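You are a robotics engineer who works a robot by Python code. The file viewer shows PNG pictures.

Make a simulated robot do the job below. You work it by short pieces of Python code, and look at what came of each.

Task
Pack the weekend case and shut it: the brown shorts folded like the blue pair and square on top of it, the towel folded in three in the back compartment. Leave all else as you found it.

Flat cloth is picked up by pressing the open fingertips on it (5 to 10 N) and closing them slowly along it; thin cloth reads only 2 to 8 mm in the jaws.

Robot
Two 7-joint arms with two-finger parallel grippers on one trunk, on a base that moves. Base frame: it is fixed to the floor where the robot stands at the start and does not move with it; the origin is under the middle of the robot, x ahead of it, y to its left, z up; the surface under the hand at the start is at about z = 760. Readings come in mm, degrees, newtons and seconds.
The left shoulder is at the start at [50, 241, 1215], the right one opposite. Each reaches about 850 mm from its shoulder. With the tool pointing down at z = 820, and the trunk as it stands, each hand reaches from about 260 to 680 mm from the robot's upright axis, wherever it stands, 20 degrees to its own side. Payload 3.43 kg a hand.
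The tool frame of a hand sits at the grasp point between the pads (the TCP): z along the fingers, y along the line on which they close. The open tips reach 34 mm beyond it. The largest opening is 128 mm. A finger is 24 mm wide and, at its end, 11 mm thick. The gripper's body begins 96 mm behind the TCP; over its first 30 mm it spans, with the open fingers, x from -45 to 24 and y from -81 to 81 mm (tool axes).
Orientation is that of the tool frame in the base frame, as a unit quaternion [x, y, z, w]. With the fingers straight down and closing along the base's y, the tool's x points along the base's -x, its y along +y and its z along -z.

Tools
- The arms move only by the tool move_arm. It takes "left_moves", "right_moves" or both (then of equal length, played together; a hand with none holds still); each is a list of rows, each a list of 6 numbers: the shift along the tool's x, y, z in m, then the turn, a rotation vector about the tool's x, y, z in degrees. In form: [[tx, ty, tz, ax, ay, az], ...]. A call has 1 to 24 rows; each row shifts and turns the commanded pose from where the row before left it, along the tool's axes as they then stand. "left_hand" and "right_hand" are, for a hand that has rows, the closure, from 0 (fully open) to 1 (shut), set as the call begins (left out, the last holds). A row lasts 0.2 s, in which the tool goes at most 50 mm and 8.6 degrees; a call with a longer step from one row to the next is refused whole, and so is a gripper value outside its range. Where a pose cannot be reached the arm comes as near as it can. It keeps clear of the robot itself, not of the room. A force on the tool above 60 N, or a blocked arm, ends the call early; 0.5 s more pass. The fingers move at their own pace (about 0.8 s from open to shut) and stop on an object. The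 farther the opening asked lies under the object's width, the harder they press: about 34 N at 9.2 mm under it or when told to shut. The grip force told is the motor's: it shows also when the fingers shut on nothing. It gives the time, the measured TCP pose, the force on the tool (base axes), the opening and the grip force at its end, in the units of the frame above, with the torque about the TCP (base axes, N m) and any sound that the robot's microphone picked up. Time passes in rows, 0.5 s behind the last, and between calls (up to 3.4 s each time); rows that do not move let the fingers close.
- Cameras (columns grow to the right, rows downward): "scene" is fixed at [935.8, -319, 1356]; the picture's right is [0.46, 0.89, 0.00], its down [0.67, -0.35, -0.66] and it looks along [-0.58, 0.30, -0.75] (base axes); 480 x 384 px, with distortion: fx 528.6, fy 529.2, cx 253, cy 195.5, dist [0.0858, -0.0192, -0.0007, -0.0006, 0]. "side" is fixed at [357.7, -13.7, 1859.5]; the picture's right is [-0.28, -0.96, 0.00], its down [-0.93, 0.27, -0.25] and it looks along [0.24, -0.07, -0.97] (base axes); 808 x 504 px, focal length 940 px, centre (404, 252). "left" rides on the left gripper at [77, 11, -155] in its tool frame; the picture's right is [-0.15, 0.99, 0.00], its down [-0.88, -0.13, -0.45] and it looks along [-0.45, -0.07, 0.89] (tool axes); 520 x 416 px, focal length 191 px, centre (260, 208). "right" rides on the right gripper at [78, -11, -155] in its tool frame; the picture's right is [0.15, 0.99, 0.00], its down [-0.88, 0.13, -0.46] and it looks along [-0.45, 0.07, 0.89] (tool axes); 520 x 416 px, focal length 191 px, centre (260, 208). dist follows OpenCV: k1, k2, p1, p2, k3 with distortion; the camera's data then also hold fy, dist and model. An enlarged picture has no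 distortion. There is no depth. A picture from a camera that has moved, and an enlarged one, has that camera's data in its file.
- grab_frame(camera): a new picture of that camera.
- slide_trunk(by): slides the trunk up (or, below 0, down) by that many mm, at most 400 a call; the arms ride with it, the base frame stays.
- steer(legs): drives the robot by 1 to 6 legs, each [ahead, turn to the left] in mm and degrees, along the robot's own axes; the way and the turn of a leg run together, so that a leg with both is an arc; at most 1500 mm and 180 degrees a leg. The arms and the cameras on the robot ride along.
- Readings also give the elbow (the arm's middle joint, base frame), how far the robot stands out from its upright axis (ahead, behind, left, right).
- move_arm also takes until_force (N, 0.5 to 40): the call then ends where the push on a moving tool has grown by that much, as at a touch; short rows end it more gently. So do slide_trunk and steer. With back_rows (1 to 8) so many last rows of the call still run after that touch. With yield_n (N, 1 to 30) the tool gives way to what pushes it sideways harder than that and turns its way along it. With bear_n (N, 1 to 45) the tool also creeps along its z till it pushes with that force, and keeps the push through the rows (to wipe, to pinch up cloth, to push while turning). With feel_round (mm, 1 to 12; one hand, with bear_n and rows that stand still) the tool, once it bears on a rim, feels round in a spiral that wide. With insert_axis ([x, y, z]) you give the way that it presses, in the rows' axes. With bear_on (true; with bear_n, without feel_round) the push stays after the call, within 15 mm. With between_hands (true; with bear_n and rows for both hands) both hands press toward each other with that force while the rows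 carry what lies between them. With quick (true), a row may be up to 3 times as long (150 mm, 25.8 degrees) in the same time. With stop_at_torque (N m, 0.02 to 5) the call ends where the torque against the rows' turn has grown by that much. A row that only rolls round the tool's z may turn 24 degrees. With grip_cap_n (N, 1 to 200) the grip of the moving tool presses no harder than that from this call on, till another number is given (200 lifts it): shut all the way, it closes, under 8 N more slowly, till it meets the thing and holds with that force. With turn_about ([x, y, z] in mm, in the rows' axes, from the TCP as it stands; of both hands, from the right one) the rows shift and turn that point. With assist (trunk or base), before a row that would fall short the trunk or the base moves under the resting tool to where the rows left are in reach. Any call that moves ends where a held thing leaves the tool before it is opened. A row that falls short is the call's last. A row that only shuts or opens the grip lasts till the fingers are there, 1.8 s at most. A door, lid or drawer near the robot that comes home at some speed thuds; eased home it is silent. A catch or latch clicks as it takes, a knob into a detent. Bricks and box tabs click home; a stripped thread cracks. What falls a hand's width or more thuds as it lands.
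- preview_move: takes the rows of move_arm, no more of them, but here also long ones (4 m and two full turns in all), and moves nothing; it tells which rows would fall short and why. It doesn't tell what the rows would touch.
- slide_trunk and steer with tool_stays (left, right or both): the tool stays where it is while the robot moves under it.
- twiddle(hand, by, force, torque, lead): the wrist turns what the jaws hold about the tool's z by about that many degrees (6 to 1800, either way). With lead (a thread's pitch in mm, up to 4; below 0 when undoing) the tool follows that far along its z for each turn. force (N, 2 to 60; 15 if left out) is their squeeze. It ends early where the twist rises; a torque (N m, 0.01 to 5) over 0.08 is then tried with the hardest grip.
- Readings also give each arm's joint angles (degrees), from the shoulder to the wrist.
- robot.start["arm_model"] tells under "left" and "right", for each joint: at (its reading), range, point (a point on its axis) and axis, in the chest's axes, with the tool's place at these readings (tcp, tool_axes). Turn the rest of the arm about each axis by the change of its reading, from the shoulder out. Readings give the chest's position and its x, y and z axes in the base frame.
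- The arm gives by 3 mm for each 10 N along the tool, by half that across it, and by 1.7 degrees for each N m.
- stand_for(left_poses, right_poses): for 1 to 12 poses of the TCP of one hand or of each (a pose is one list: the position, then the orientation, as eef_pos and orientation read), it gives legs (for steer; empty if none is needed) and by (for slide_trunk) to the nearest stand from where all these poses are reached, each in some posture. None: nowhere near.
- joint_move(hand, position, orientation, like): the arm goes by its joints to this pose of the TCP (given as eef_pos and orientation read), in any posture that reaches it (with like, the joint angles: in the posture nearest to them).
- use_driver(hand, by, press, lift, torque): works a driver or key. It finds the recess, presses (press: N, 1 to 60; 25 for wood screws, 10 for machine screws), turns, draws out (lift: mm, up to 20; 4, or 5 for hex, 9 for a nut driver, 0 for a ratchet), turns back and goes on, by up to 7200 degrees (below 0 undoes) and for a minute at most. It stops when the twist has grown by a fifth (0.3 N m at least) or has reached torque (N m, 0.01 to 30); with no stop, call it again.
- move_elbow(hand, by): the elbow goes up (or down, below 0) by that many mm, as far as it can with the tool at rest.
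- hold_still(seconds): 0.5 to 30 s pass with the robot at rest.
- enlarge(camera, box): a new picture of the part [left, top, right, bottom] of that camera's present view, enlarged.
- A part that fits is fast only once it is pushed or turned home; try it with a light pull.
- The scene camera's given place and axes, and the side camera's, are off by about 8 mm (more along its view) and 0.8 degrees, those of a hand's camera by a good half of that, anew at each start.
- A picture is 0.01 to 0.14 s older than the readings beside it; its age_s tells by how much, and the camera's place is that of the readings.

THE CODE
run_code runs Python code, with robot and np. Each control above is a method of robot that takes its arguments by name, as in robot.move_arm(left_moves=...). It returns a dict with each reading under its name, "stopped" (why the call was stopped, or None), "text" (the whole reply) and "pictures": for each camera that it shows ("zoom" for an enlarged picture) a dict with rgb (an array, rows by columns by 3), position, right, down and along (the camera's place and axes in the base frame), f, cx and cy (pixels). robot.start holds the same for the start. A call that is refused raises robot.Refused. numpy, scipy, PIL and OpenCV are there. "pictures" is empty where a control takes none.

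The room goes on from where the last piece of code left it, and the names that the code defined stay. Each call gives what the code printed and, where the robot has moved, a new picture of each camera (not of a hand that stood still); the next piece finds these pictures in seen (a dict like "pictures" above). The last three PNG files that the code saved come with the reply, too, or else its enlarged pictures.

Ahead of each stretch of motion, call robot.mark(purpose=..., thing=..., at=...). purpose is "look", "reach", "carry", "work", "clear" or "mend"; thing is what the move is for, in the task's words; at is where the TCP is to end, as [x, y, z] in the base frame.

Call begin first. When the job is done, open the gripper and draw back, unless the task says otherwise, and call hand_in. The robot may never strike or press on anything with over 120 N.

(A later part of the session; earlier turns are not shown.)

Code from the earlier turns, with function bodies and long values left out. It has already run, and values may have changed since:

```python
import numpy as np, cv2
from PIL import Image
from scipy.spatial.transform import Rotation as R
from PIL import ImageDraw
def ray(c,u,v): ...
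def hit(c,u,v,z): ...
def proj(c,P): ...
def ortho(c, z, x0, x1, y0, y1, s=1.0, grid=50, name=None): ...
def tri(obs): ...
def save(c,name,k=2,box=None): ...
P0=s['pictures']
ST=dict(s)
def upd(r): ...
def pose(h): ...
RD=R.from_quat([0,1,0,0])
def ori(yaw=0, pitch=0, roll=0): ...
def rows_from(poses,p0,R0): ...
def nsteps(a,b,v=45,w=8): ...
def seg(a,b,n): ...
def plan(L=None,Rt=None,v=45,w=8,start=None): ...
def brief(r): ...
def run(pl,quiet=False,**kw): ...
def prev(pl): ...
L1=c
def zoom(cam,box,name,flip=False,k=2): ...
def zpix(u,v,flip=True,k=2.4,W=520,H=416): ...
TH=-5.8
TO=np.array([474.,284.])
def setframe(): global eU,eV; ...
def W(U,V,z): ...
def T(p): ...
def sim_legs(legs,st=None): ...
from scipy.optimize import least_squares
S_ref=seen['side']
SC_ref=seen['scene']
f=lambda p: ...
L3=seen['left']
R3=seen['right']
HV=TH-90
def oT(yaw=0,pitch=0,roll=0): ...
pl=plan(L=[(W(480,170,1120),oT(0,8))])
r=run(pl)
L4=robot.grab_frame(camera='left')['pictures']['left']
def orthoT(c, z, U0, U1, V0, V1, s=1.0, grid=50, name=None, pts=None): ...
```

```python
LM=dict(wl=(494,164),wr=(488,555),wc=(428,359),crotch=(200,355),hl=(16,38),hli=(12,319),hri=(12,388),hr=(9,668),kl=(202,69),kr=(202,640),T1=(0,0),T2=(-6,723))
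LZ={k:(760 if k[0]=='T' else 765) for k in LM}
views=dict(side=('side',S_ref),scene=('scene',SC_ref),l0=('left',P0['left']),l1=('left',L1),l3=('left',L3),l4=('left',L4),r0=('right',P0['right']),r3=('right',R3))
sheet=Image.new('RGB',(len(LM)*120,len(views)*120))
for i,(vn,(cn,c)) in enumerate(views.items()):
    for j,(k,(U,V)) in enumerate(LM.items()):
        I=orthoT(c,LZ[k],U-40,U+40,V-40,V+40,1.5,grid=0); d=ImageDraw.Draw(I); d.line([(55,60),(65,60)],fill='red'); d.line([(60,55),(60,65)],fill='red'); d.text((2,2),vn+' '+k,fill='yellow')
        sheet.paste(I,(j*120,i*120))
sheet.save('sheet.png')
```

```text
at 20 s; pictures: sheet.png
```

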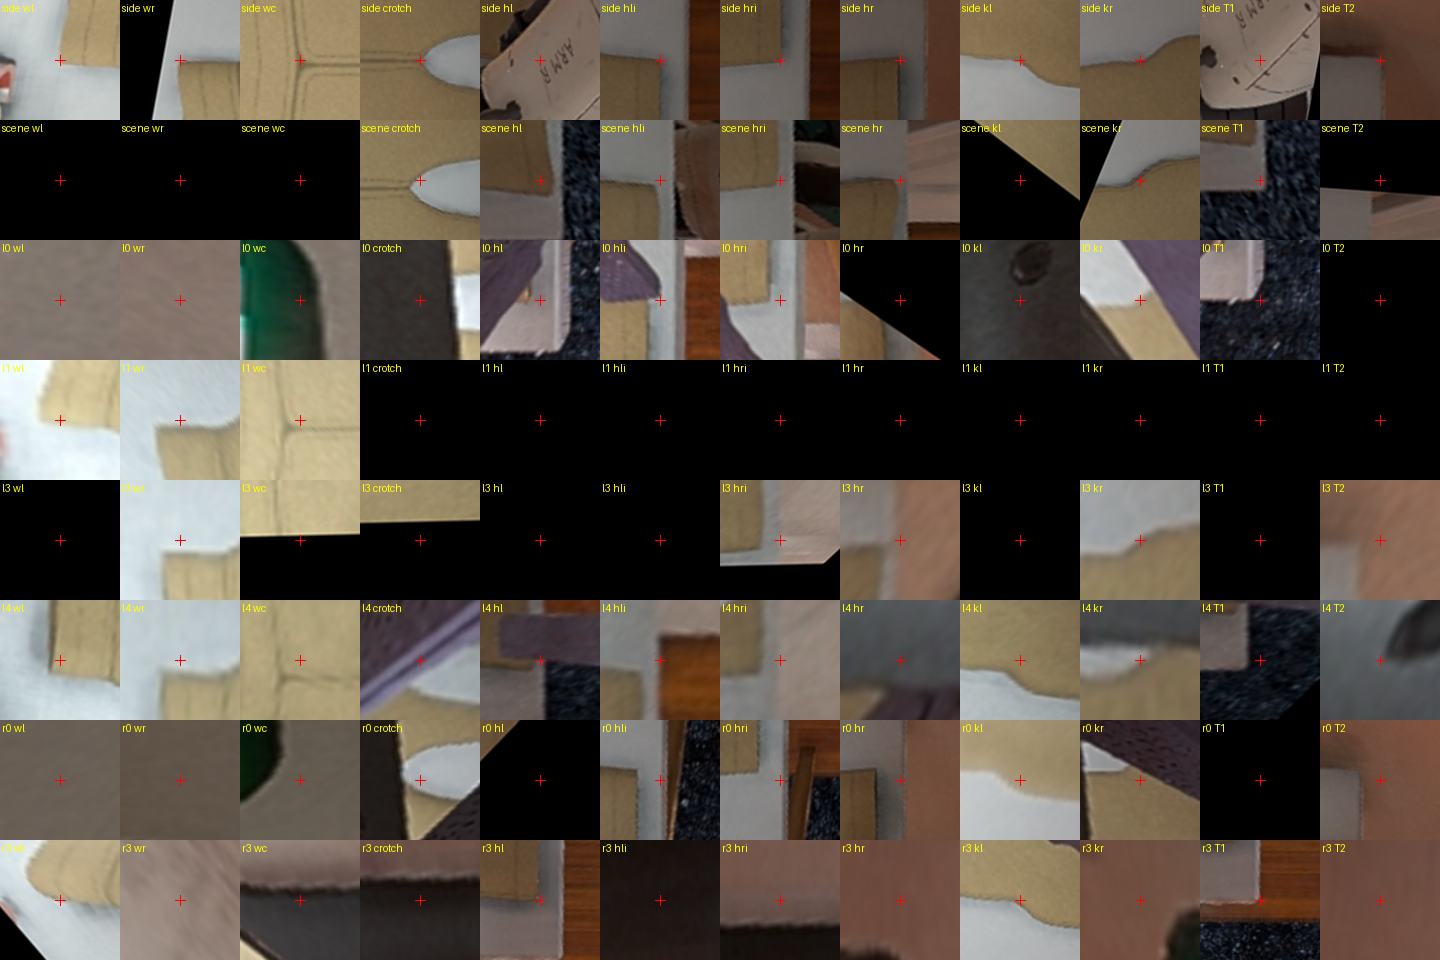

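```python
def tcp_of(h): return pose(h)
tiles=[]
FZ={}
for h,boxes in (('left',[[165,175,225,235],[295,155,355,215]]),('right',[[155,160,215,220],[290,178,350,238]])):
    p,Rr=pose(h)
    for i,b in enumerate(boxes):
        z=robot.enlarge(camera=h,box=b)['pictures']['zoom']; FZ[h,i]=(z,p,Rr)
        I=Image.fromarray(z['rgb']); d=ImageDraw.Draw(I)
        sg=-1 if i==0 else 1
        for x in(-12,0,12):
            u,v=proj(z,p+Rr.apply([x,sg*64,34])); d.ellipse([u-2,v-2,u+2,v+2],outline='red')
        tiles.append(np.array(I))
Image.fromarray(np.vstack([np.hstack(tiles[:2]),np.hstack(tiles[2:])])).save('tips.png')
```

```text
at 20 s; pictures: tips.png
```

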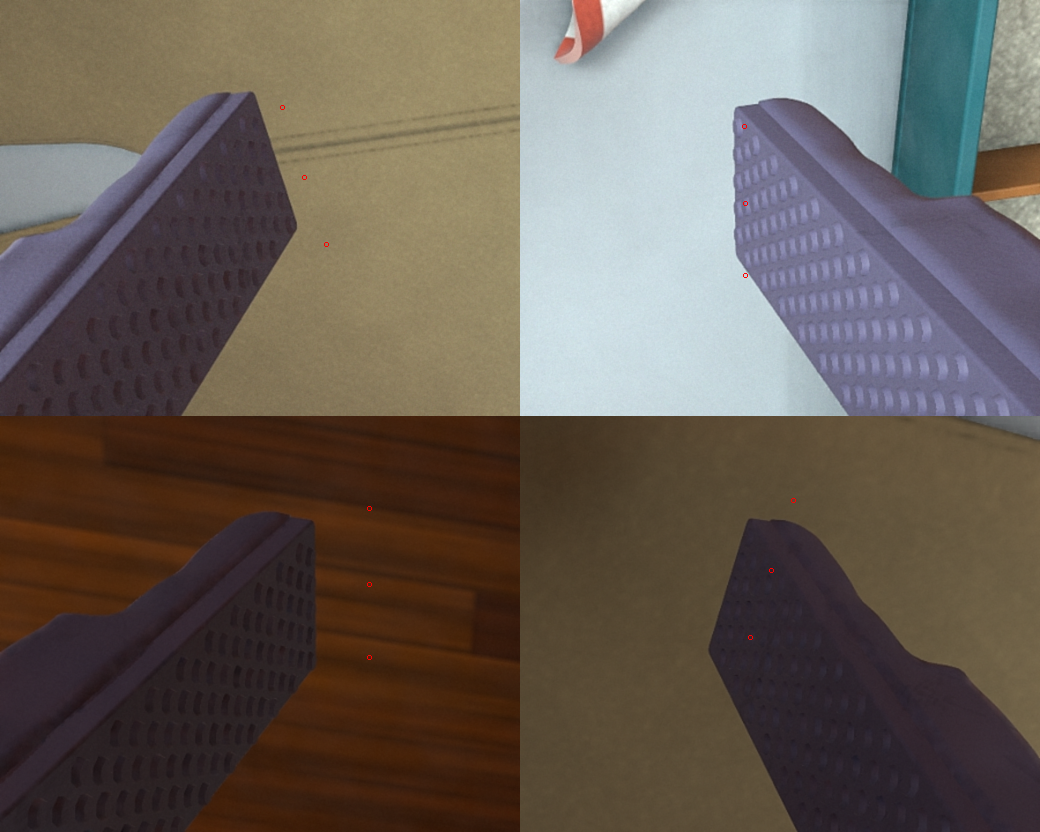

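```python
off=dict(side=dict(wl=(60,64),wr=(60,61),wc=(59,63),crotch=(63,61),hli=(61,59),hri=(62,63),hr=(59,61),kl=(61,61),kr=(60,61),T2=(64,58)),
 scene=dict(crotch=(51,68),hl=(71,72),hli=(59,64),hri=(61,67),hr=(58,58),kr=(56,66),T1=(64,70)),
 l0=dict(hri=(50,63),T1=(55,58)),l1=dict(wr=(36,67),wc=(47,69),wl=(39,60)),
 l3=dict(wr=(43,72),hri=(43,70),hr=(45,65),kr=(47,73),T2=(38,65)),
 l4=dict(wl=(52,73),wr=(42,72),wc=(42,77),hli=(42,72),hri=(38,74),kl=(42,72),T1=(48,70)),
 r0=dict(hli=(37,50),hri=(38,52),hr=(36,50),T2=(41,49)),r3=dict(hl=(57,59),kl=(59,60),T1=(58,62)))
OBS=[] # (camname, cam, landmark, uv, sigma mm)
for vn,dd in off.items():
    cn,c=views[vn]
    for k,(a,b) in dd.items():
        U,V=LM[k]; P=W(U+(60-a)/1.5,V+(60-b)/1.5,LZ[k]); OBS.append((cn,c,k,proj(c,P),1.5))
OBS+= [('side',P0['side'],'hl',np.array([155,449.]),1.5),('side',P0['side'],'T1',np.array([125.5,468.]),2)]
TIP=[('left',0,12,(252,92)),('left',0,-12,(297,228)),('left',1,12,(216,107)),('left',1,-12,(217,255)),('right',0,12,(313,103)),('right',0,-12,(315,250)),('right',1,12,(229,103)),('right',1,-12,(188,234))]
CAL={k:np.zeros(6) for k in('side','scene','left','right')}
def fix(c,cn,cal=None):
    x=(cal or CAL)[cn]; M=np.array([c['right'],c['down'],c['along']],float).T
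    u,_,vt=np.linalg.svd(M); M=u@vt
    M2=M@R.from_rotvec(x[3:],degrees=True).as_matrix(); d=dict(c)
    d['position']=np.array(c['position'])+M@x[:3]; d['right'],d['down'],d['along']=M2.T; return d
FIXOBS=[] # (camname, cam, world point, uv, sigma)
def solve_cal(zt0=760,zs=3):
    names=list(LM); cams=list(CAL)
    def unpack(x):
        return {k:x[6*i:6*i+6] for i,k in enumerate(cams)},{k:x[26+3*i:29+3*i] for i,k in enumerate(names)},x[24],x[25]
    def rr(c,uv,P):
        d=ray(c,*uv); q=P-c['position']; e=q-d*(q@d); return e
    def res(x):
        cal,pts,zt,zp=unpack(x); o=[]
        for k in cams: o+=list(cal[k]/(np.array([5,5,8,.5,.5,.5]) if k[0]=='s' else np.array([3,3,4,.3,.3,.3])))
        o+=[(zt-zt0)/zs,(zp-33.5)/1]
        for k in names: o.append((pts[k][2]-zt-(0 if k[0]=='T' else 4))/(0.3 if k[0]=='T' else 3))
        for cn,c,k,uv,sg in OBS: o+=list(rr(fix(c,cn,cal),uv,pts[k])/sg)
        for h,i,xx,uv in TIP:
            z,p,Rr=FZ[h,i]; o+=list(rr(fix(z,h,cal),uv,p+Rr.apply([xx,(-1 if i==0 else 1)*64,zp]))/0.5)
        for cn,c,P,uv,sg in FIXOBS: o+=list(rr(fix(c,cn,cal),uv,P)/sg)
        return np.array(o)
    x0=np.concatenate([np.zeros(24),[760,33.5]]+[W(*LM[k],LZ[k]) for k in names])
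    so=least_squares(res,x0,loss='soft_l1'); cal,pts,zt,zp=unpack(so.x)
    print('cost',so.cost,'zt',zt,'zp',zp)
    for k in cams: print(k,cal[k].round(2))
    for k in names: print(k,T(pts[k]).round(1))
    return cal,pts,zt
cal,PTS,ZT=solve_cal(); CAL.update(cal)
```

```text
cost 26.967231794578197 zt 759.7814602531122 zp 30.832174246115414
side [-1.22 -3.46  1.2   0.38 -0.2  -0.32]
scene [-1.1   3.35  1.72 -0.36  0.31  0.06]
left [ 3.36  4.01  1.61  0.06 -0.1   0.07]
right [ 5.97 -0.59 -0.36  0.04  0.43 -0.29]
wl [502.  158.4 773.4]
wr [502.1 548.8 767.6]
wc [441.9 352.5 763.7]
crotch [212.1 350.7 761.7]
hl [ 24.8  36.4 766.8]
hli [ 23.2 316.8 763.1]
hri [ 23.2 384.5 763.4]
hr [ 22.6 665.6 767. ]
kl [212.9  64.9 762.2]
kr [213.5 635.  766.3]
T1 [  9.1  -2.7 759.7]
T2 [  6.3 723.3 759.8]
at 20 s; pictures: none, as the robot has not moved
```

```python
def grab(cn): return fix(robot.grab_frame(camera=cn)['pictures'][cn],cn)
def zoomc(cn,box): return fix(robot.enlarge(camera=cn,box=[int(b) for b in box])['pictures']['zoom'],cn)
def tp():
    for h in('left','right'):
        p,Rr=pose(h); print(h,'UVz',T(p).round(1),'F',ST[h+'_contact_force'],'w',ST[h+'_grip_width'])
    b=ST['robot x, y, heading']; print('base UV',T(b[:2]).round(),'rel heading',round(b[2]-HV,1))
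GL=np.array([476,171.]);GR=np.array([50,53.])
pl=plan(L=[(W(*GL,835),oT(90))],Rt=[(W(*GR,835),oT(90))]); prev(pl)
# whole drag, for reach
prev(plan(L=[(W(*GL,835),oT(90)),(W(*GL,797),oT(90)),(W(476,20,850),oT(90,0,0))],Rt=[(W(*GR,835),oT(90)),(W(*GR,797),oT(90)),(W(50,-100,870),oT(90))]))
robot.mark(purpose='reach',thing='brown shorts (waist and hem corner of the near side)',at=W(*GL,797).round().tolist())
r=run(pl,left_hand=0.61,right_hand=0.61); tp()
```

```text
every row is in reach
every row is in reach
t=22.9 stopped=None
left: p=[931.1, 66.0, 834.8] q=[0.047, 0.999, 0.001, 0.002] F=[-2.6, 0.6, 1.6] w=49.9 g=0.0 el=[1090.0, 316.0, 1117.0] j=[69.4, 23.7, -77.9, 55.7, -107.6, 82.5, -59.2]
right: p=[518.4, 225.7, 834.6] q=[0.052, 0.999, 0.001, 0.0] F=[0.6, 0.3, 0.3] w=50.3 g=0.1 el=[333.0, 461.0, 1054.0] j=[48.0, 38.2, -58.0, 95.4, 58.6, -95.2, -42.6]
base=[771.2, 668.1, -94.7] chest=[771.9, 669.6, 1216.1] out=[650.0, 280.0, 420.0, 490.0]
left joints allow a turn about the tool's z of: [110.0, -240.0]
right joints allow a turn about the tool's z of: [230.0, -130.0]
left UVz [476.8 170.7 834.8] F [-2.6, 0.6, 1.6] w 49.9
right UVz [ 50.1  53.5 834.6] F [0.6, 0.3, 0.3] w 50.3
base UV [ 257. -412.] rel heading 1.1
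at 23 s; pictures: scene, right, left, side
```

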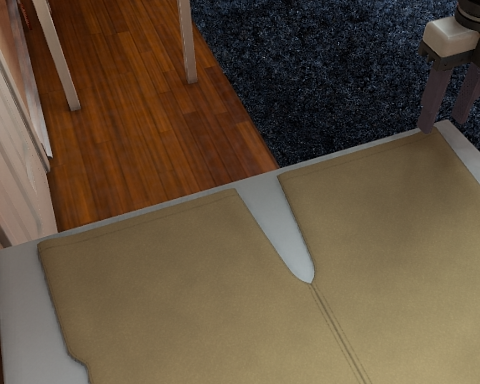

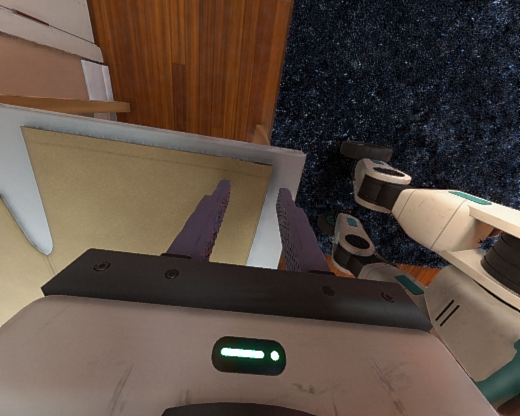

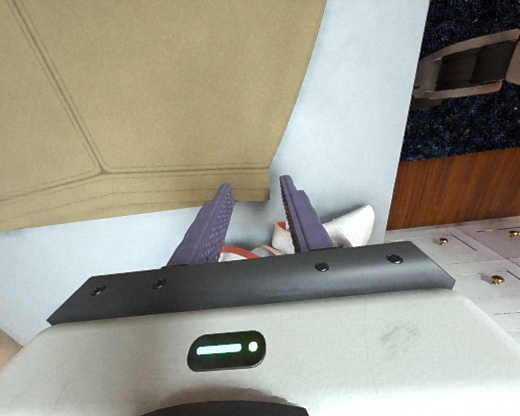

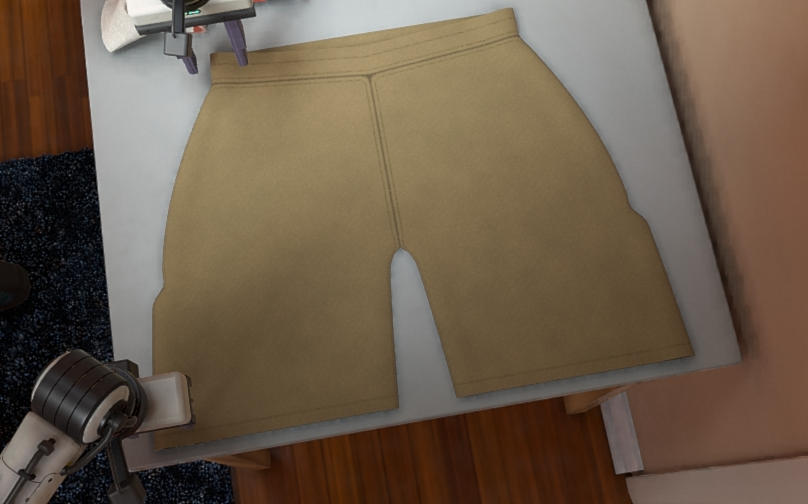

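```python
def overlay(c,pts,name=None,k=2,col='red',lines=False):
    I=Image.fromarray(c['rgb']).resize((int(c['rgb'].shape[1]*k),int(c['rgb'].shape[0]*k)),Image.LANCZOS); d=ImageDraw.Draw(I)
    for grp in pts:
        uv=[tuple((proj(c,p)+.5)*k-.5) for p in grp]
        if len(uv)>1: d.line(uv+[uv[0]],fill=col)
        else: u,v=uv[0]; d.ellipse([u-3,v-3,u+3,v+3],outline=col)
    if name: I.save(name)
    return I
def foot(h,z,w=None):
    p,Rr=pose(h); w=ST[h+'_grip_width'] if w is None else w; out=[]
    for sg in(-1,1):
        q=[p+Rr.apply([x,sg*y,34]) for x,y in((12,w/2),(-12,w/2),(-12,w/2+11),(12,w/2+11))]
        out.append([np.array([a[0],a[1],z]) for a in q])
    return out
zl=zoomc('left',[190,120,340,240]); zr=zoomc('right',[190,120,340,240])
a=overlay(zl,foot('left',762),k=1.3); b=overlay(zr,foot('right',762),k=1.3)
Image.fromarray(np.hstack([np.array(a),np.array(b)])).save('land.png')
L5=grab('left');R5=grab('right');S5=grab('side')
bU,bV=T(ST['robot x, y, heading'][:2])
def hitU(c,u,v,U):
    d=ray(c,u,v); p=np.array(c['position']); t=(U-T(p)[0])/(d[:2]@eU); return T(p+d*t)
print('knee front',hitU(R5,355,190,bU-130)-[bU,bV,0],'thigh',hitU(R5,440,250,bU-130)-[bU,bV,0],'belly',hitU(R5,430,295,bU)-[bU,bV,0], hitU(R5,470,380,bU-100)-[bU,bV,0])
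print(T(tri([(S5,29,287),(R5,340,222)])[0])-[bU,bV,0])
zz=zoomc('right',[310,120,520,416]); save(zz,'body.png',2)
```

```text
knee front [-130.          173.79978038  491.14024754] thigh [-130.          148.11022162  746.01073802] belly [1.13686838e-13 6.59563411e+01 7.20106257e+02] [-100.          249.76424018  908.95470875]
[ 71.99354296 140.33431817 364.94536884]
at 23 s; pictures: land.png, body.png
```

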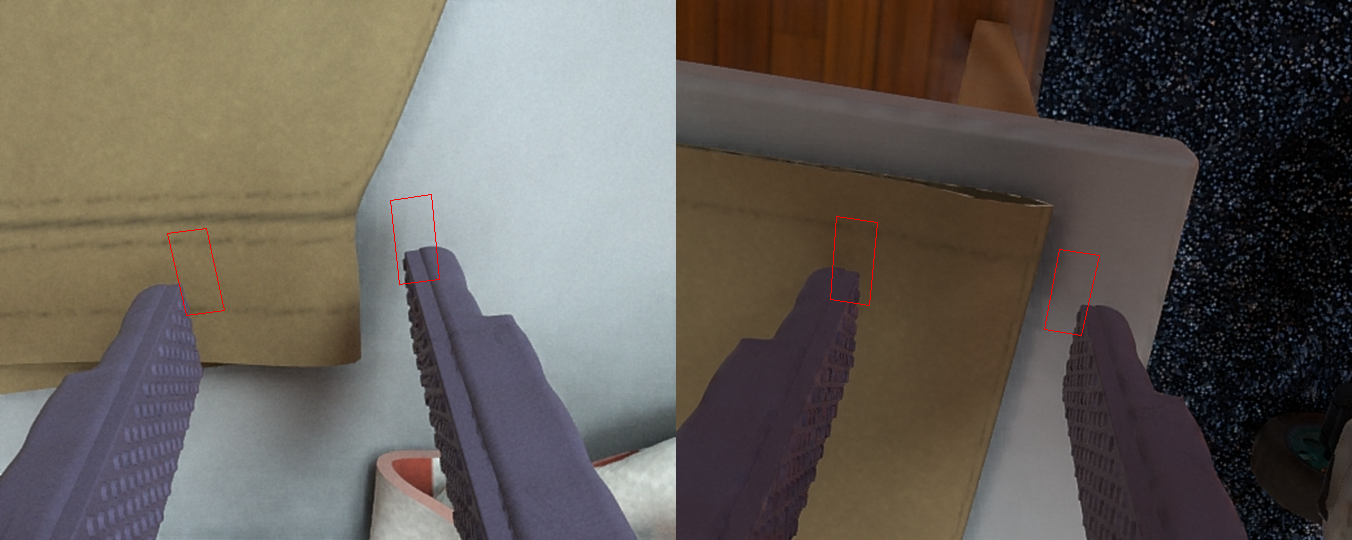

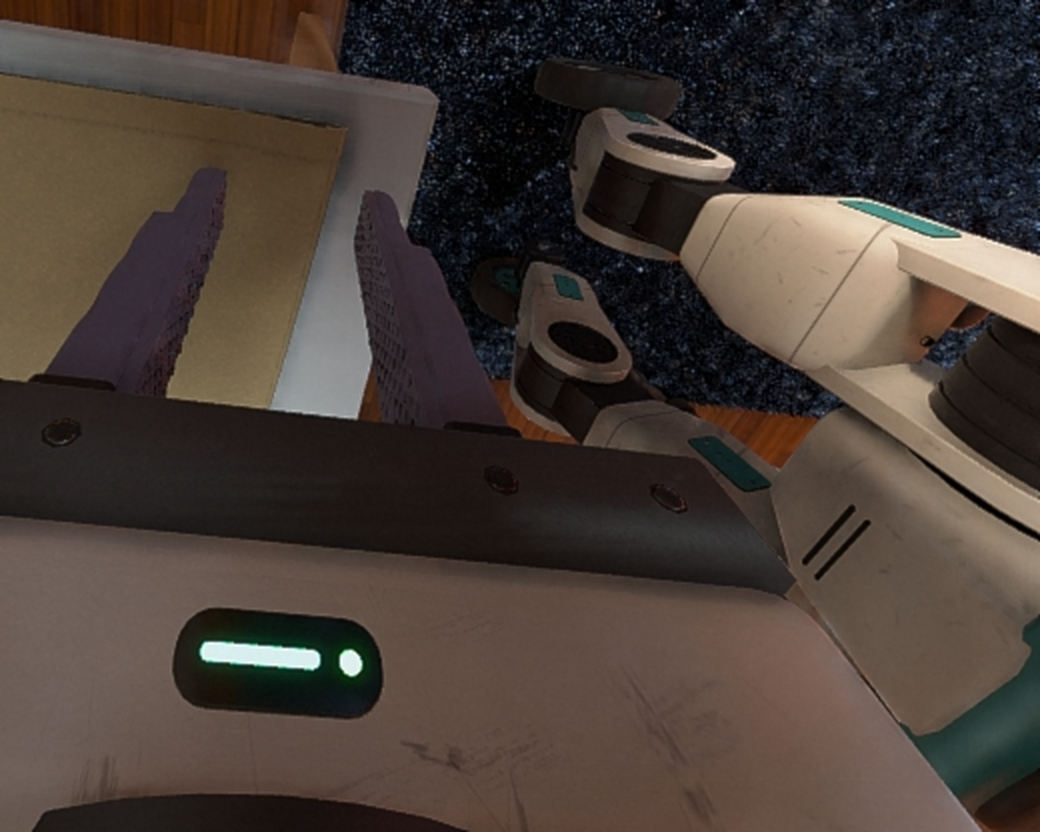

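```python
Z6=[0,0,0,0,0,0]
r=run(plan(L=[(W(*GL,800),oT(90))],Rt=[(W(*GR,800),oT(90))],v=20),quiet=True); tp()
r=upd(robot.move_arm(left_moves=[Z6]*5,right_moves=[Z6]*5,bear_n=7)); brief(r); tp()
```

```text
left UVz [475.8 170.6 800.6] F [-1.2, 1.0, 0.6] w 49.9
right UVz [ 50.5  53.2 800.2] F [-0.4, -1.4, 1.1] w 50.3
base UV [ 257. -412.] rel heading 1.1
t=25.1 stopped=None
left: p=[929.8, 65.9, 797.3] q=[0.052, 0.999, -0.004, 0.002] F=[-0.8, 1.5, 6.7] w=49.9 g=0.0 el=[1078.0, 319.0, 1102.0] j=[66.5, 21.3, -79.0, 50.8, -108.8, 77.7, -61.6]
right: p=[518.5, 226.0, 796.3] q=[0.052, 0.999, -0.003, 0.0] F=[-1.1, 0.1, 6.8] w=50.3 g=0.2 el=[338.0, 467.0, 1041.0] j=[45.0, 37.0, -59.7, 91.7, 55.5, -90.2, -44.1]
base=[771.2, 668.2, -94.7] chest=[772.0, 670.6, 1216.1] out=[650.0, 280.0, 400.0, 490.0]
left joints allow a turn about the tool's z of: [110.0, -240.0]
right joints allow a turn about the tool's z of: [270.0, -130.0]
left UVz [475.5 170.9 797.3] F [-0.8, 1.5, 6.7] w 49.9
right UVz [ 50.1  53.2 796.3] F [-1.1, 0.1, 6.8] w 50.3
base UV [ 257. -412.] rel heading 1.1
at 25 s; pictures: scene, right, left, side
```

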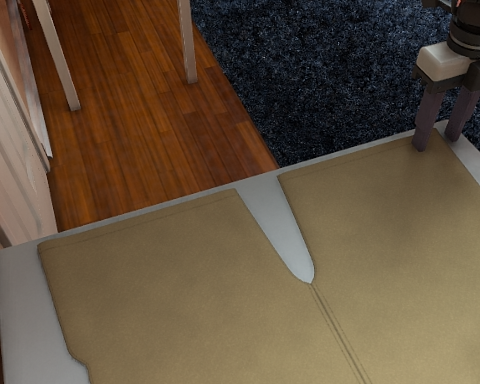

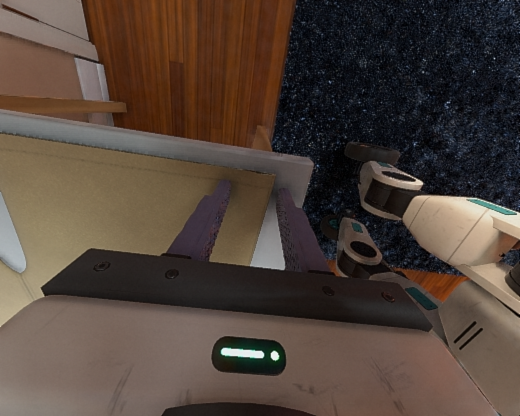

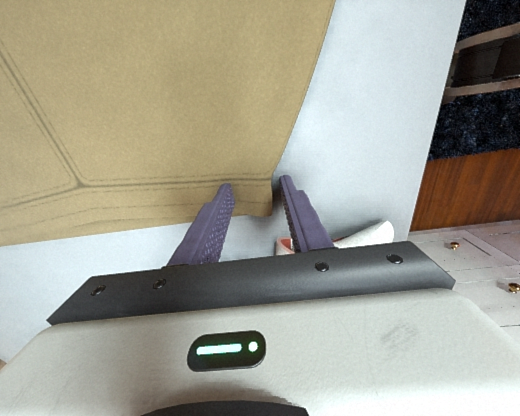

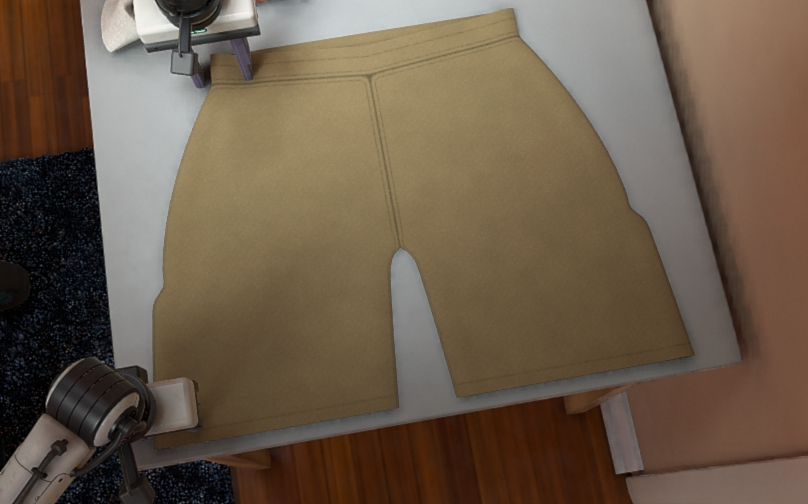

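```python
robot.mark(purpose='work',thing='brown shorts (pinch up the near corners)',at=W(*GL,797).round().tolist())
r=upd(robot.move_arm(left_moves=[Z6]*8,right_moves=[Z6]*8,left_hand=1,right_hand=1,bear_n=7,grip_cap_n=25)); brief(r); tp()
def tips(name='tips.png',hs=('left','right'),box=[180,120,340,248],k=1.3):
    Image.fromarray(np.hstack([np.array(overlay(zoomc(h,box),[],k=k)) for h in hs])).save(name)
tips()
```

```text
t=28.7 stopped=None
left: p=[929.2, 65.2, 797.6] q=[0.053, 0.999, -0.005, -0.004] F=[-1.9, -0.8, 8.2] w=9.0 g=23.6 el=[1080.0, 319.0, 1101.0] j=[66.4, 21.6, -78.7, 51.0, -108.4, 77.4, -62.0]
right: p=[519.8, 224.8, 799.3] q=[0.049, 0.999, -0.006, 0.002] F=[0.3, -4.0, 5.5] w=2.7 g=20.7 el=[338.0, 467.0, 1042.0] j=[45.1, 37.2, -59.5, 92.2, 55.5, -90.2, -44.2]
base=[771.2, 668.1, -94.7] chest=[771.9, 670.3, 1216.1] out=[650.0, 280.0, 400.0, 490.0]
left joints allow a turn about the tool's z of: [110.0, -240.0]
right joints allow a turn about the tool's z of: [270.0, -130.0]
left UVz [475.  171.7 797.6] F [-1.9, -0.8, 8.2] w 9.0
right UVz [ 51.5  54.3 799.3] F [0.3, -4.0, 5.5] w 2.7
base UV [ 257. -412.] rel heading 1.1
at 29 s; pictures: scene, right, left, side, tips.png
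```

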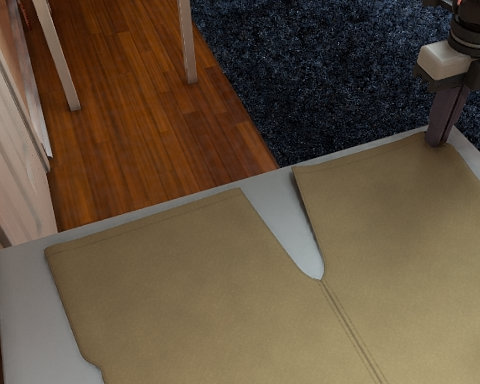

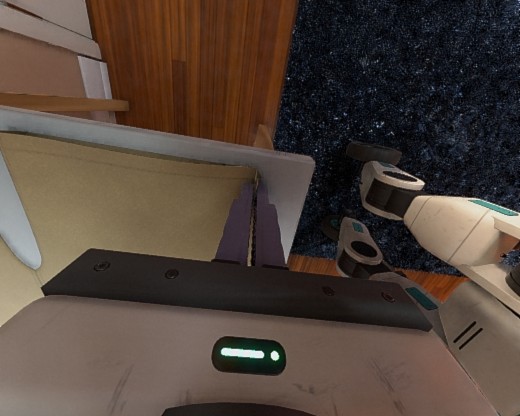

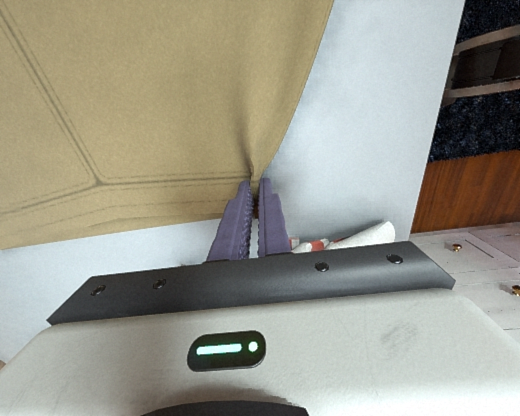

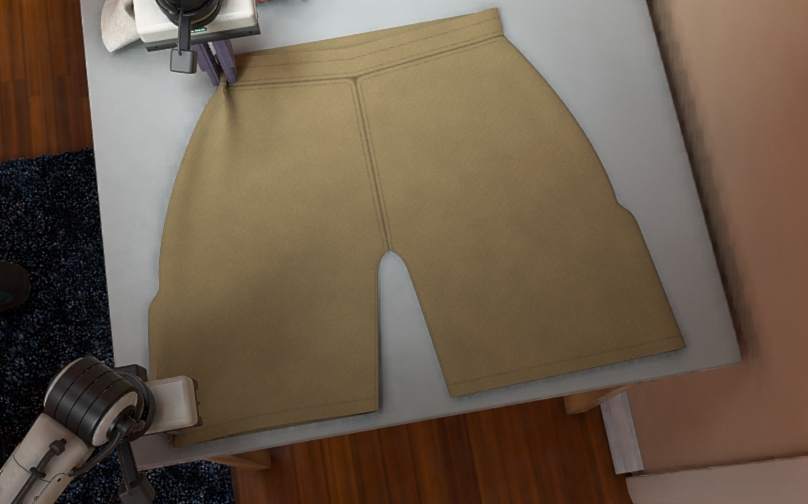

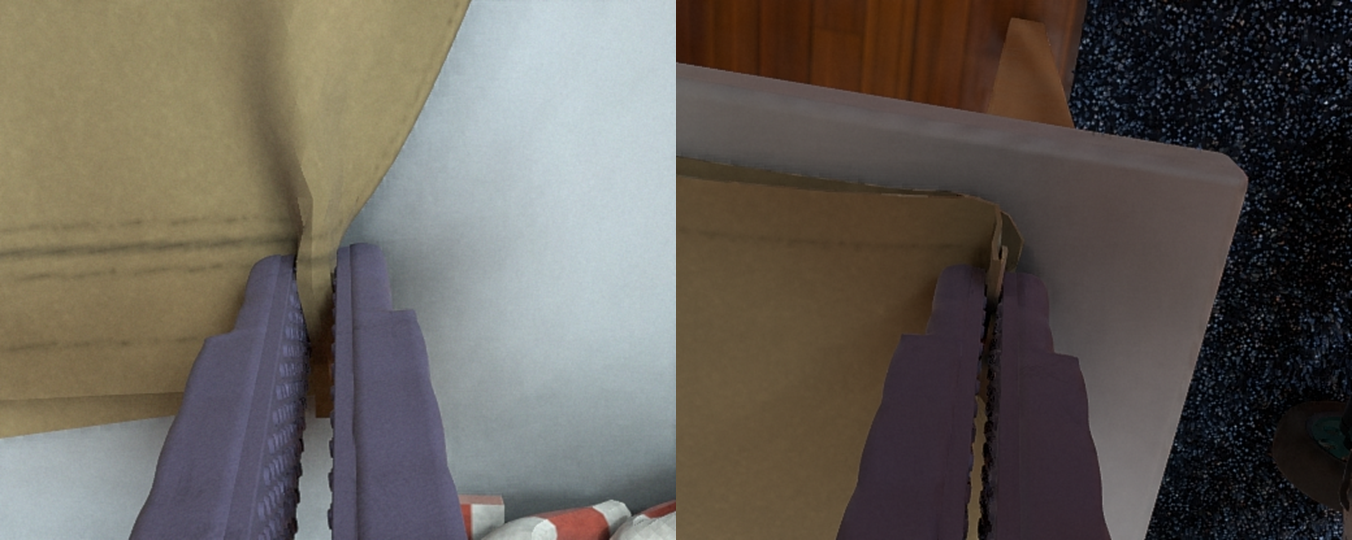

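```python
robot.mark(purpose='work',thing='brown shorts (lift the near side and draw them nearer)',at=W(490,86,842).round().tolist())
r=run(plan(L=[(W(477,164,815),oT(90)),(W(490,86,842),oT(90))],Rt=[(W(53,48,822),oT(90)),(W(66,-15,878),oT(90))],v=18)); tp()
S=grab('side'); orthoT(S,764,-50,620,-100,730,1.2,name='o.png'); tips()
```

```text
t=30.5 stopped=None
left: p=[953.5, 149.2, 839.5] q=[0.051, 0.999, 0.005, 0.004] F=[-2.6, 0.7, 0.4] w=8.6 g=23.3 el=[1168.0, 353.0, 1114.0] j=[65.3, 39.2, -78.7, 85.2, -108.4, 84.5, -45.7]
right: p=[539.7, 293.2, 875.2] q=[0.051, 0.999, 0.006, -0.001] F=[0.9, -1.9, 0.6] w=2.7 g=20.8 el=[314.0, 481.0, 1057.0] j=[45.4, 42.8, -55.9, 114.0, 61.9, -102.8, -30.7]
base=[771.2, 668.2, -94.7] chest=[771.8, 669.3, 1216.0] out=[570.0, 280.0, 490.0, 510.0]
left joints allow a turn about the tool's z of: [120.0, -240.0]
right joints allow a turn about the tool's z of: [210.0, -150.0]
left UVz [490.7  85.7 839.5] F [-2.6, 0.7, 0.4] w 8.6
right UVz [ 64.4 -15.8 875.2] F [0.9, -1.9, 0.6] w 2.7
base UV [ 257. -412.] rel heading 1.1
at 31 s; pictures: scene, right, left, side, o.png, tips.png
```

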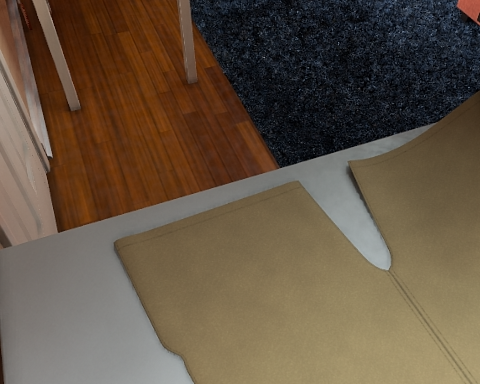

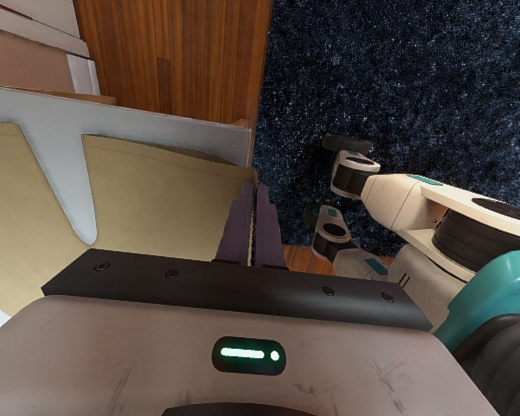

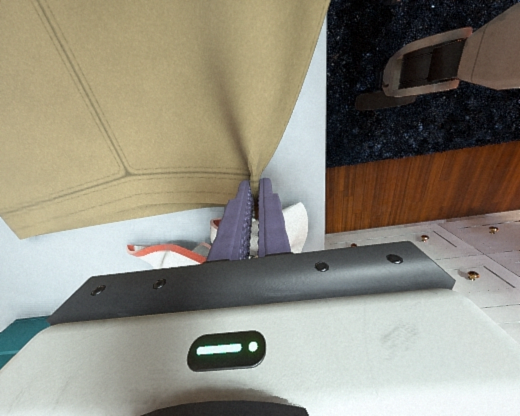

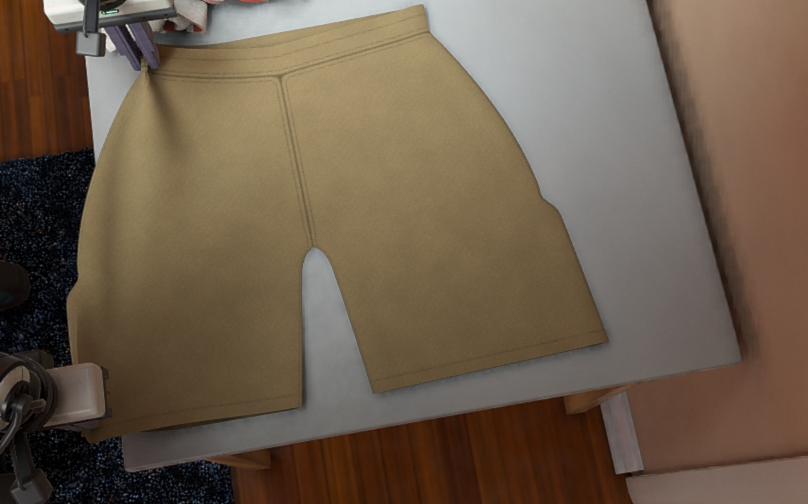

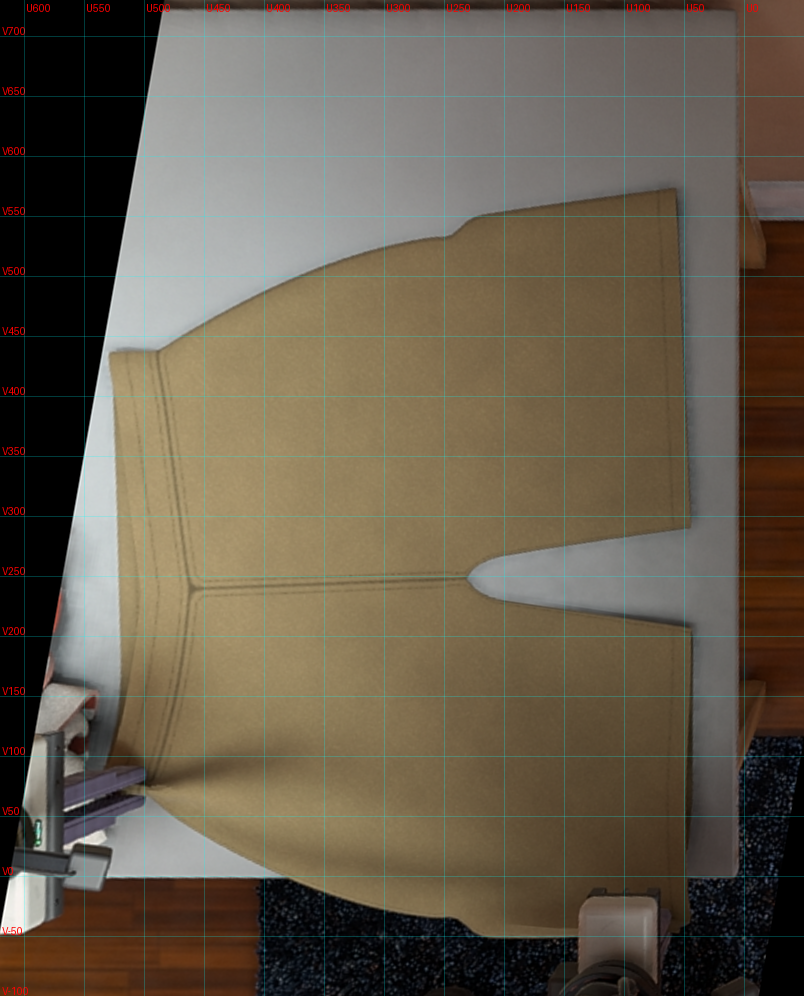

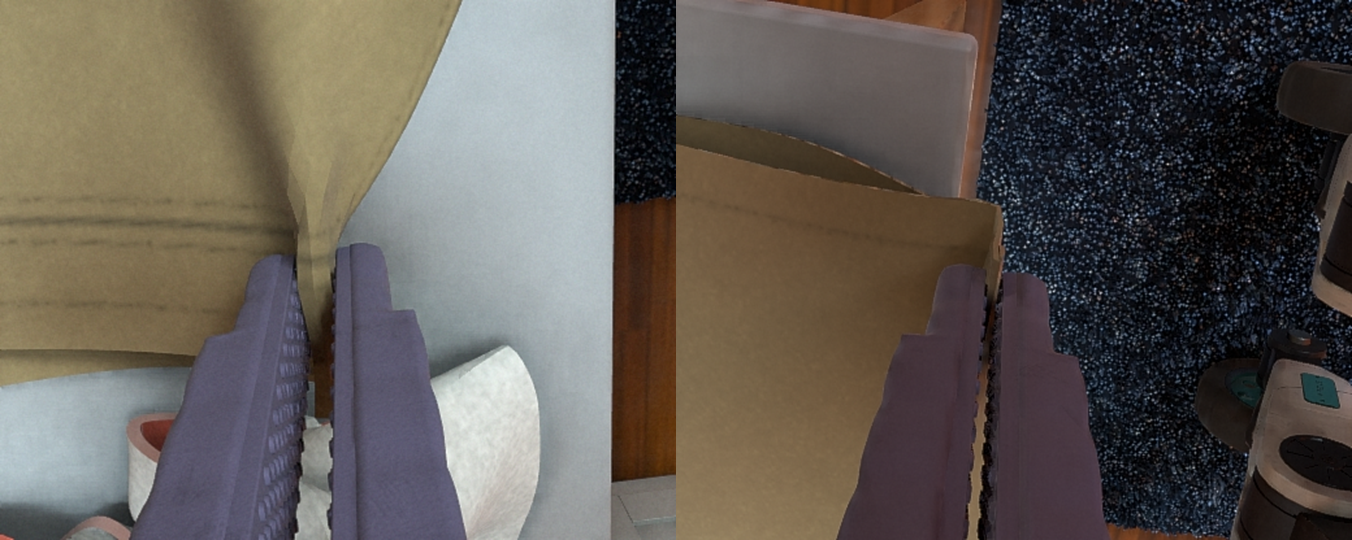

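```python
z2=zoomc('right',[310,120,520,416]); save(z2,'body2.png',2)
R6=grab('right'); L6=grab('left')
save(zoomc('left',[340,0,520,144]),'body3.png',2)
```

```text
at 31 s; pictures: body2.png, body3.png
```

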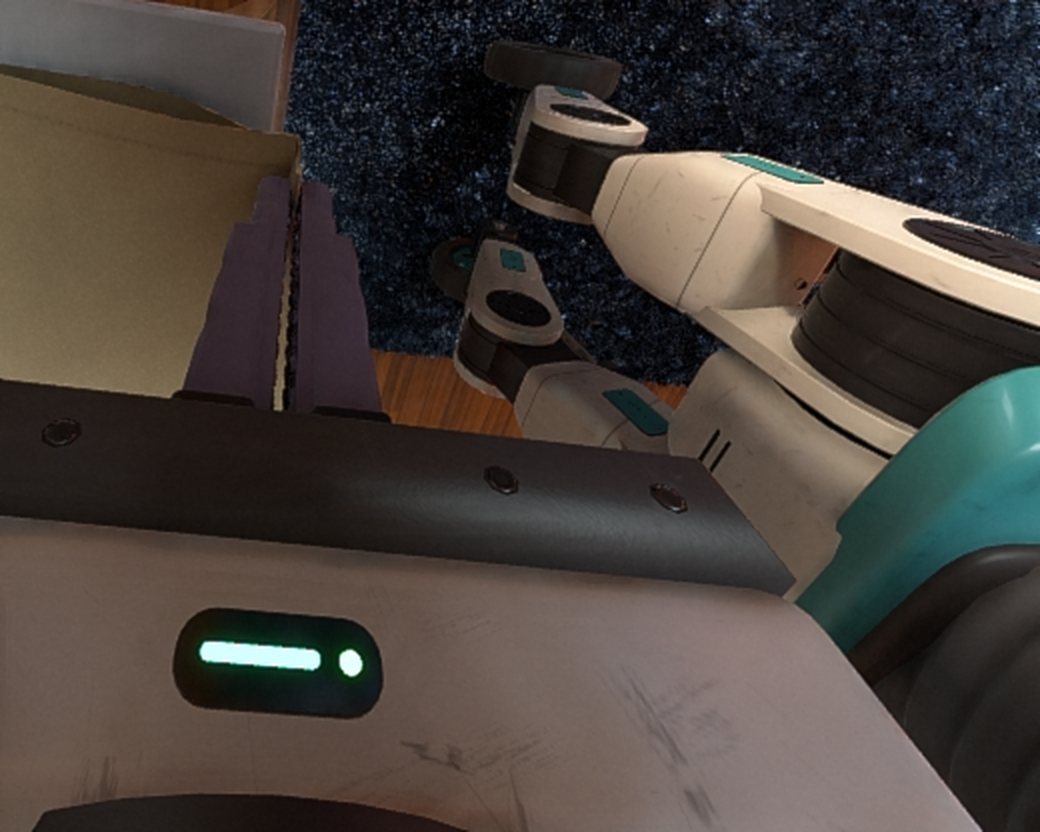

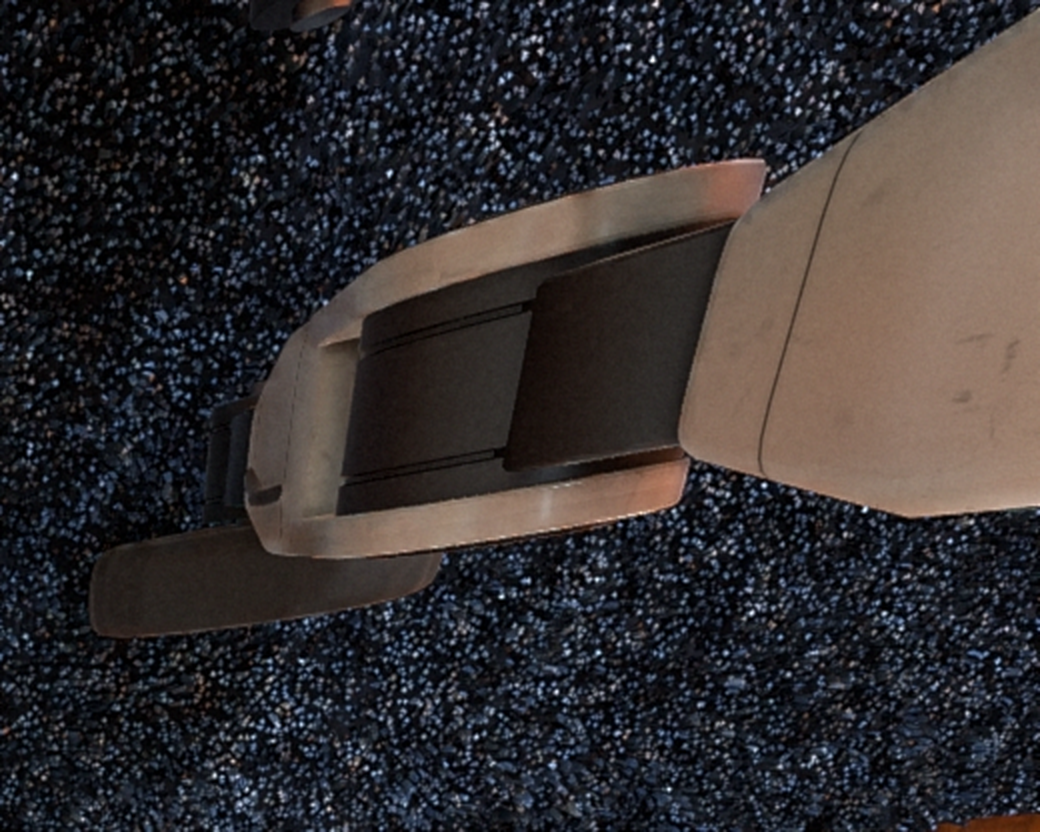

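```python
def loc(p):
    b=ST['robot x, y, heading']; q=R.from_euler('z',-b[2],degrees=True).apply(np.array(p)-[b[0],b[1],0]); return q.round()
for n,a,b in [('teal patch front',(843,201),(723,155)),('fork corner',(897,242),(762,185)),('seam inner',(790,362),(677,306)),('thigh low',(683,260),(592,213)),('knee disc',(672,145),(590,112)),('vent',(853,508),(718,430)),('belly teal notch',(1027,630),(839,520)),('left knee disc',(583,341),(517,308))]:
    p,res=tri([(zz,a[0]/2,a[1]/2),(z2,b[0]/2,b[1]/2)]); print(n,loc(p),np.round(res,1))
def P7(p,Rr): return [float(x) for x in list(p)+list(Rr.as_quat())]
for pitch in (0,10,20):
    RR=oT(0,pitch)*RD.inv()*ori(90)
    r=robot.stand_for(left_poses=[P7(W(503,399,806),oT(90))],right_poses=[P7(W(82,531,806),RR)]); print(pitch,r['text'])
```

```text
teal patch front [  39. -195.  613.] [0.6 0.6]
fork corner [  47. -188.  668.] [0.4 0.4]
seam inner [ 58. -78. 662.] [0.2 0.2]
thigh low [ 100. -114.  569.] [1.9 1.9]
knee disc [  68. -188.  449.] [0.3 0.3]
vent [ 72. -34. 759.] [0.4 0.4]
belly teal notch [ 71. -53. 842.] [0.1 0.1]
left knee disc [ 68.  68. 446.] [1.2 1.2]
0 legs: [[0.0, -37.9], [855.1, 0.0], [0.0, 67.9]]
by: -200.0
10 legs: None
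by: None
20 legs: None
by: None
at 31 s; pictures: scene, side
```

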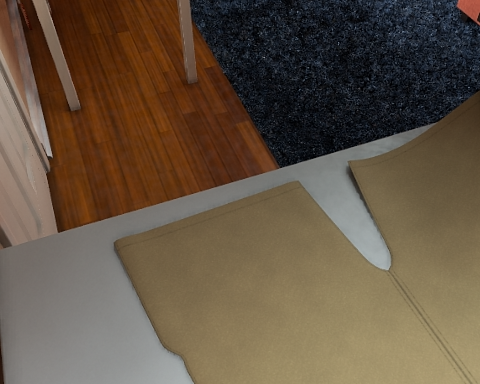

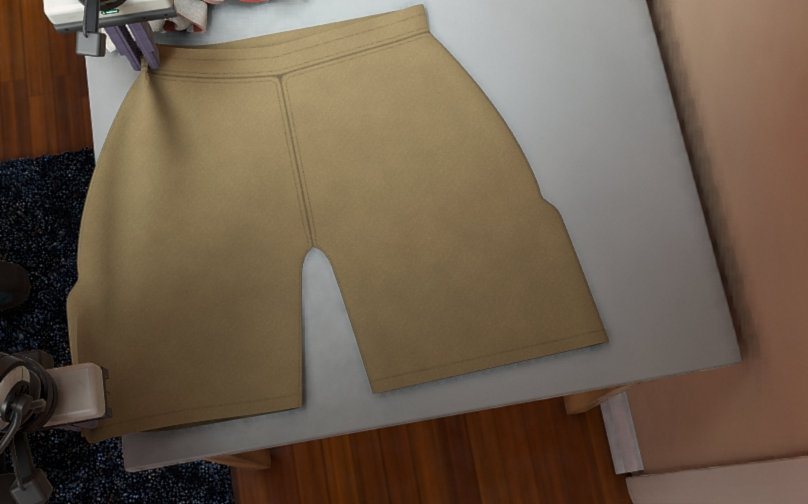

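```python
def oL(yaw,pitch=0,roll=0):
    # lean given in the table's frame (pitch>0: fingers toward +V; roll>0: fingers toward +U), then yaw about the tool
    return oT(0,pitch,roll)*RD.inv()*ori(yaw)
def arc(U,Vf,L,a,f=0.95,z0=762): return W(U,Vf-L*f*np.cos(np.radians(a)),z0+34+L*f*np.sin(np.radians(a)))
angs=[30,45,62,80]
Lw=[(arc(491+6*a/90,238,160,a,0.97 if a<50 else .94),oT(90)) for a in angs]
Rw=[(arc(64+9*a/90,254,284,a,0.97 if a<50 else .94),oT(90)) for a in angs]
pl=plan(L=Lw,Rt=Rw,v=30); q=prev(pl)
if q.get('every row is in reach') is not None or 'every row' in q['text']:
    robot.mark(purpose='work',thing='brown shorts (fold leg onto leg)',at=W(503,403,806).round().tolist())
    r=run(pl); tp()
    S=grab('side'); orthoT(S,764,-50,620,-100,730,1.2,name='o.png')
```

```text
every row is in reach
t=34.0 stopped=None
left: p=[946.4, 23.7, 943.6] q=[0.051, 0.999, 0.0, -0.002] F=[-2.3, 0.5, 1.1] w=8.6 g=23.0 el=[1072.0, 297.0, 1174.0] j=[81.2, 20.4, -75.6, 44.8, -103.6, 91.9, -67.7]
right: p=[525.7, 69.9, 1059.4] q=[0.051, 0.999, -0.002, -0.003] F=[1.8, -1.6, -0.4] w=2.7 g=20.3 el=[428.0, 347.0, 1229.0] j=[91.5, 17.2, -73.1, 46.9, 78.6, -103.6, -60.6]
base=[771.2, 668.2, -94.7] chest=[771.9, 669.3, 1214.8] out=[690.0, 280.0, 400.0, 380.0]
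left joints allow a turn about the tool's z of: [100.0, -240.0]
right joints allow a turn about the tool's z of: [230.0, -110.0]
left UVz [496.3 211.2 943.6] F [-2.3, 0.5, 1.1] w 8.6
right UVz [  73.1  207.8 1059.4] F [1.8, -1.6, -0.4] w 2.7
base UV [ 257. -412.] rel heading 1.1
at 34 s; pictures: scene, right, left, side, o.png
```

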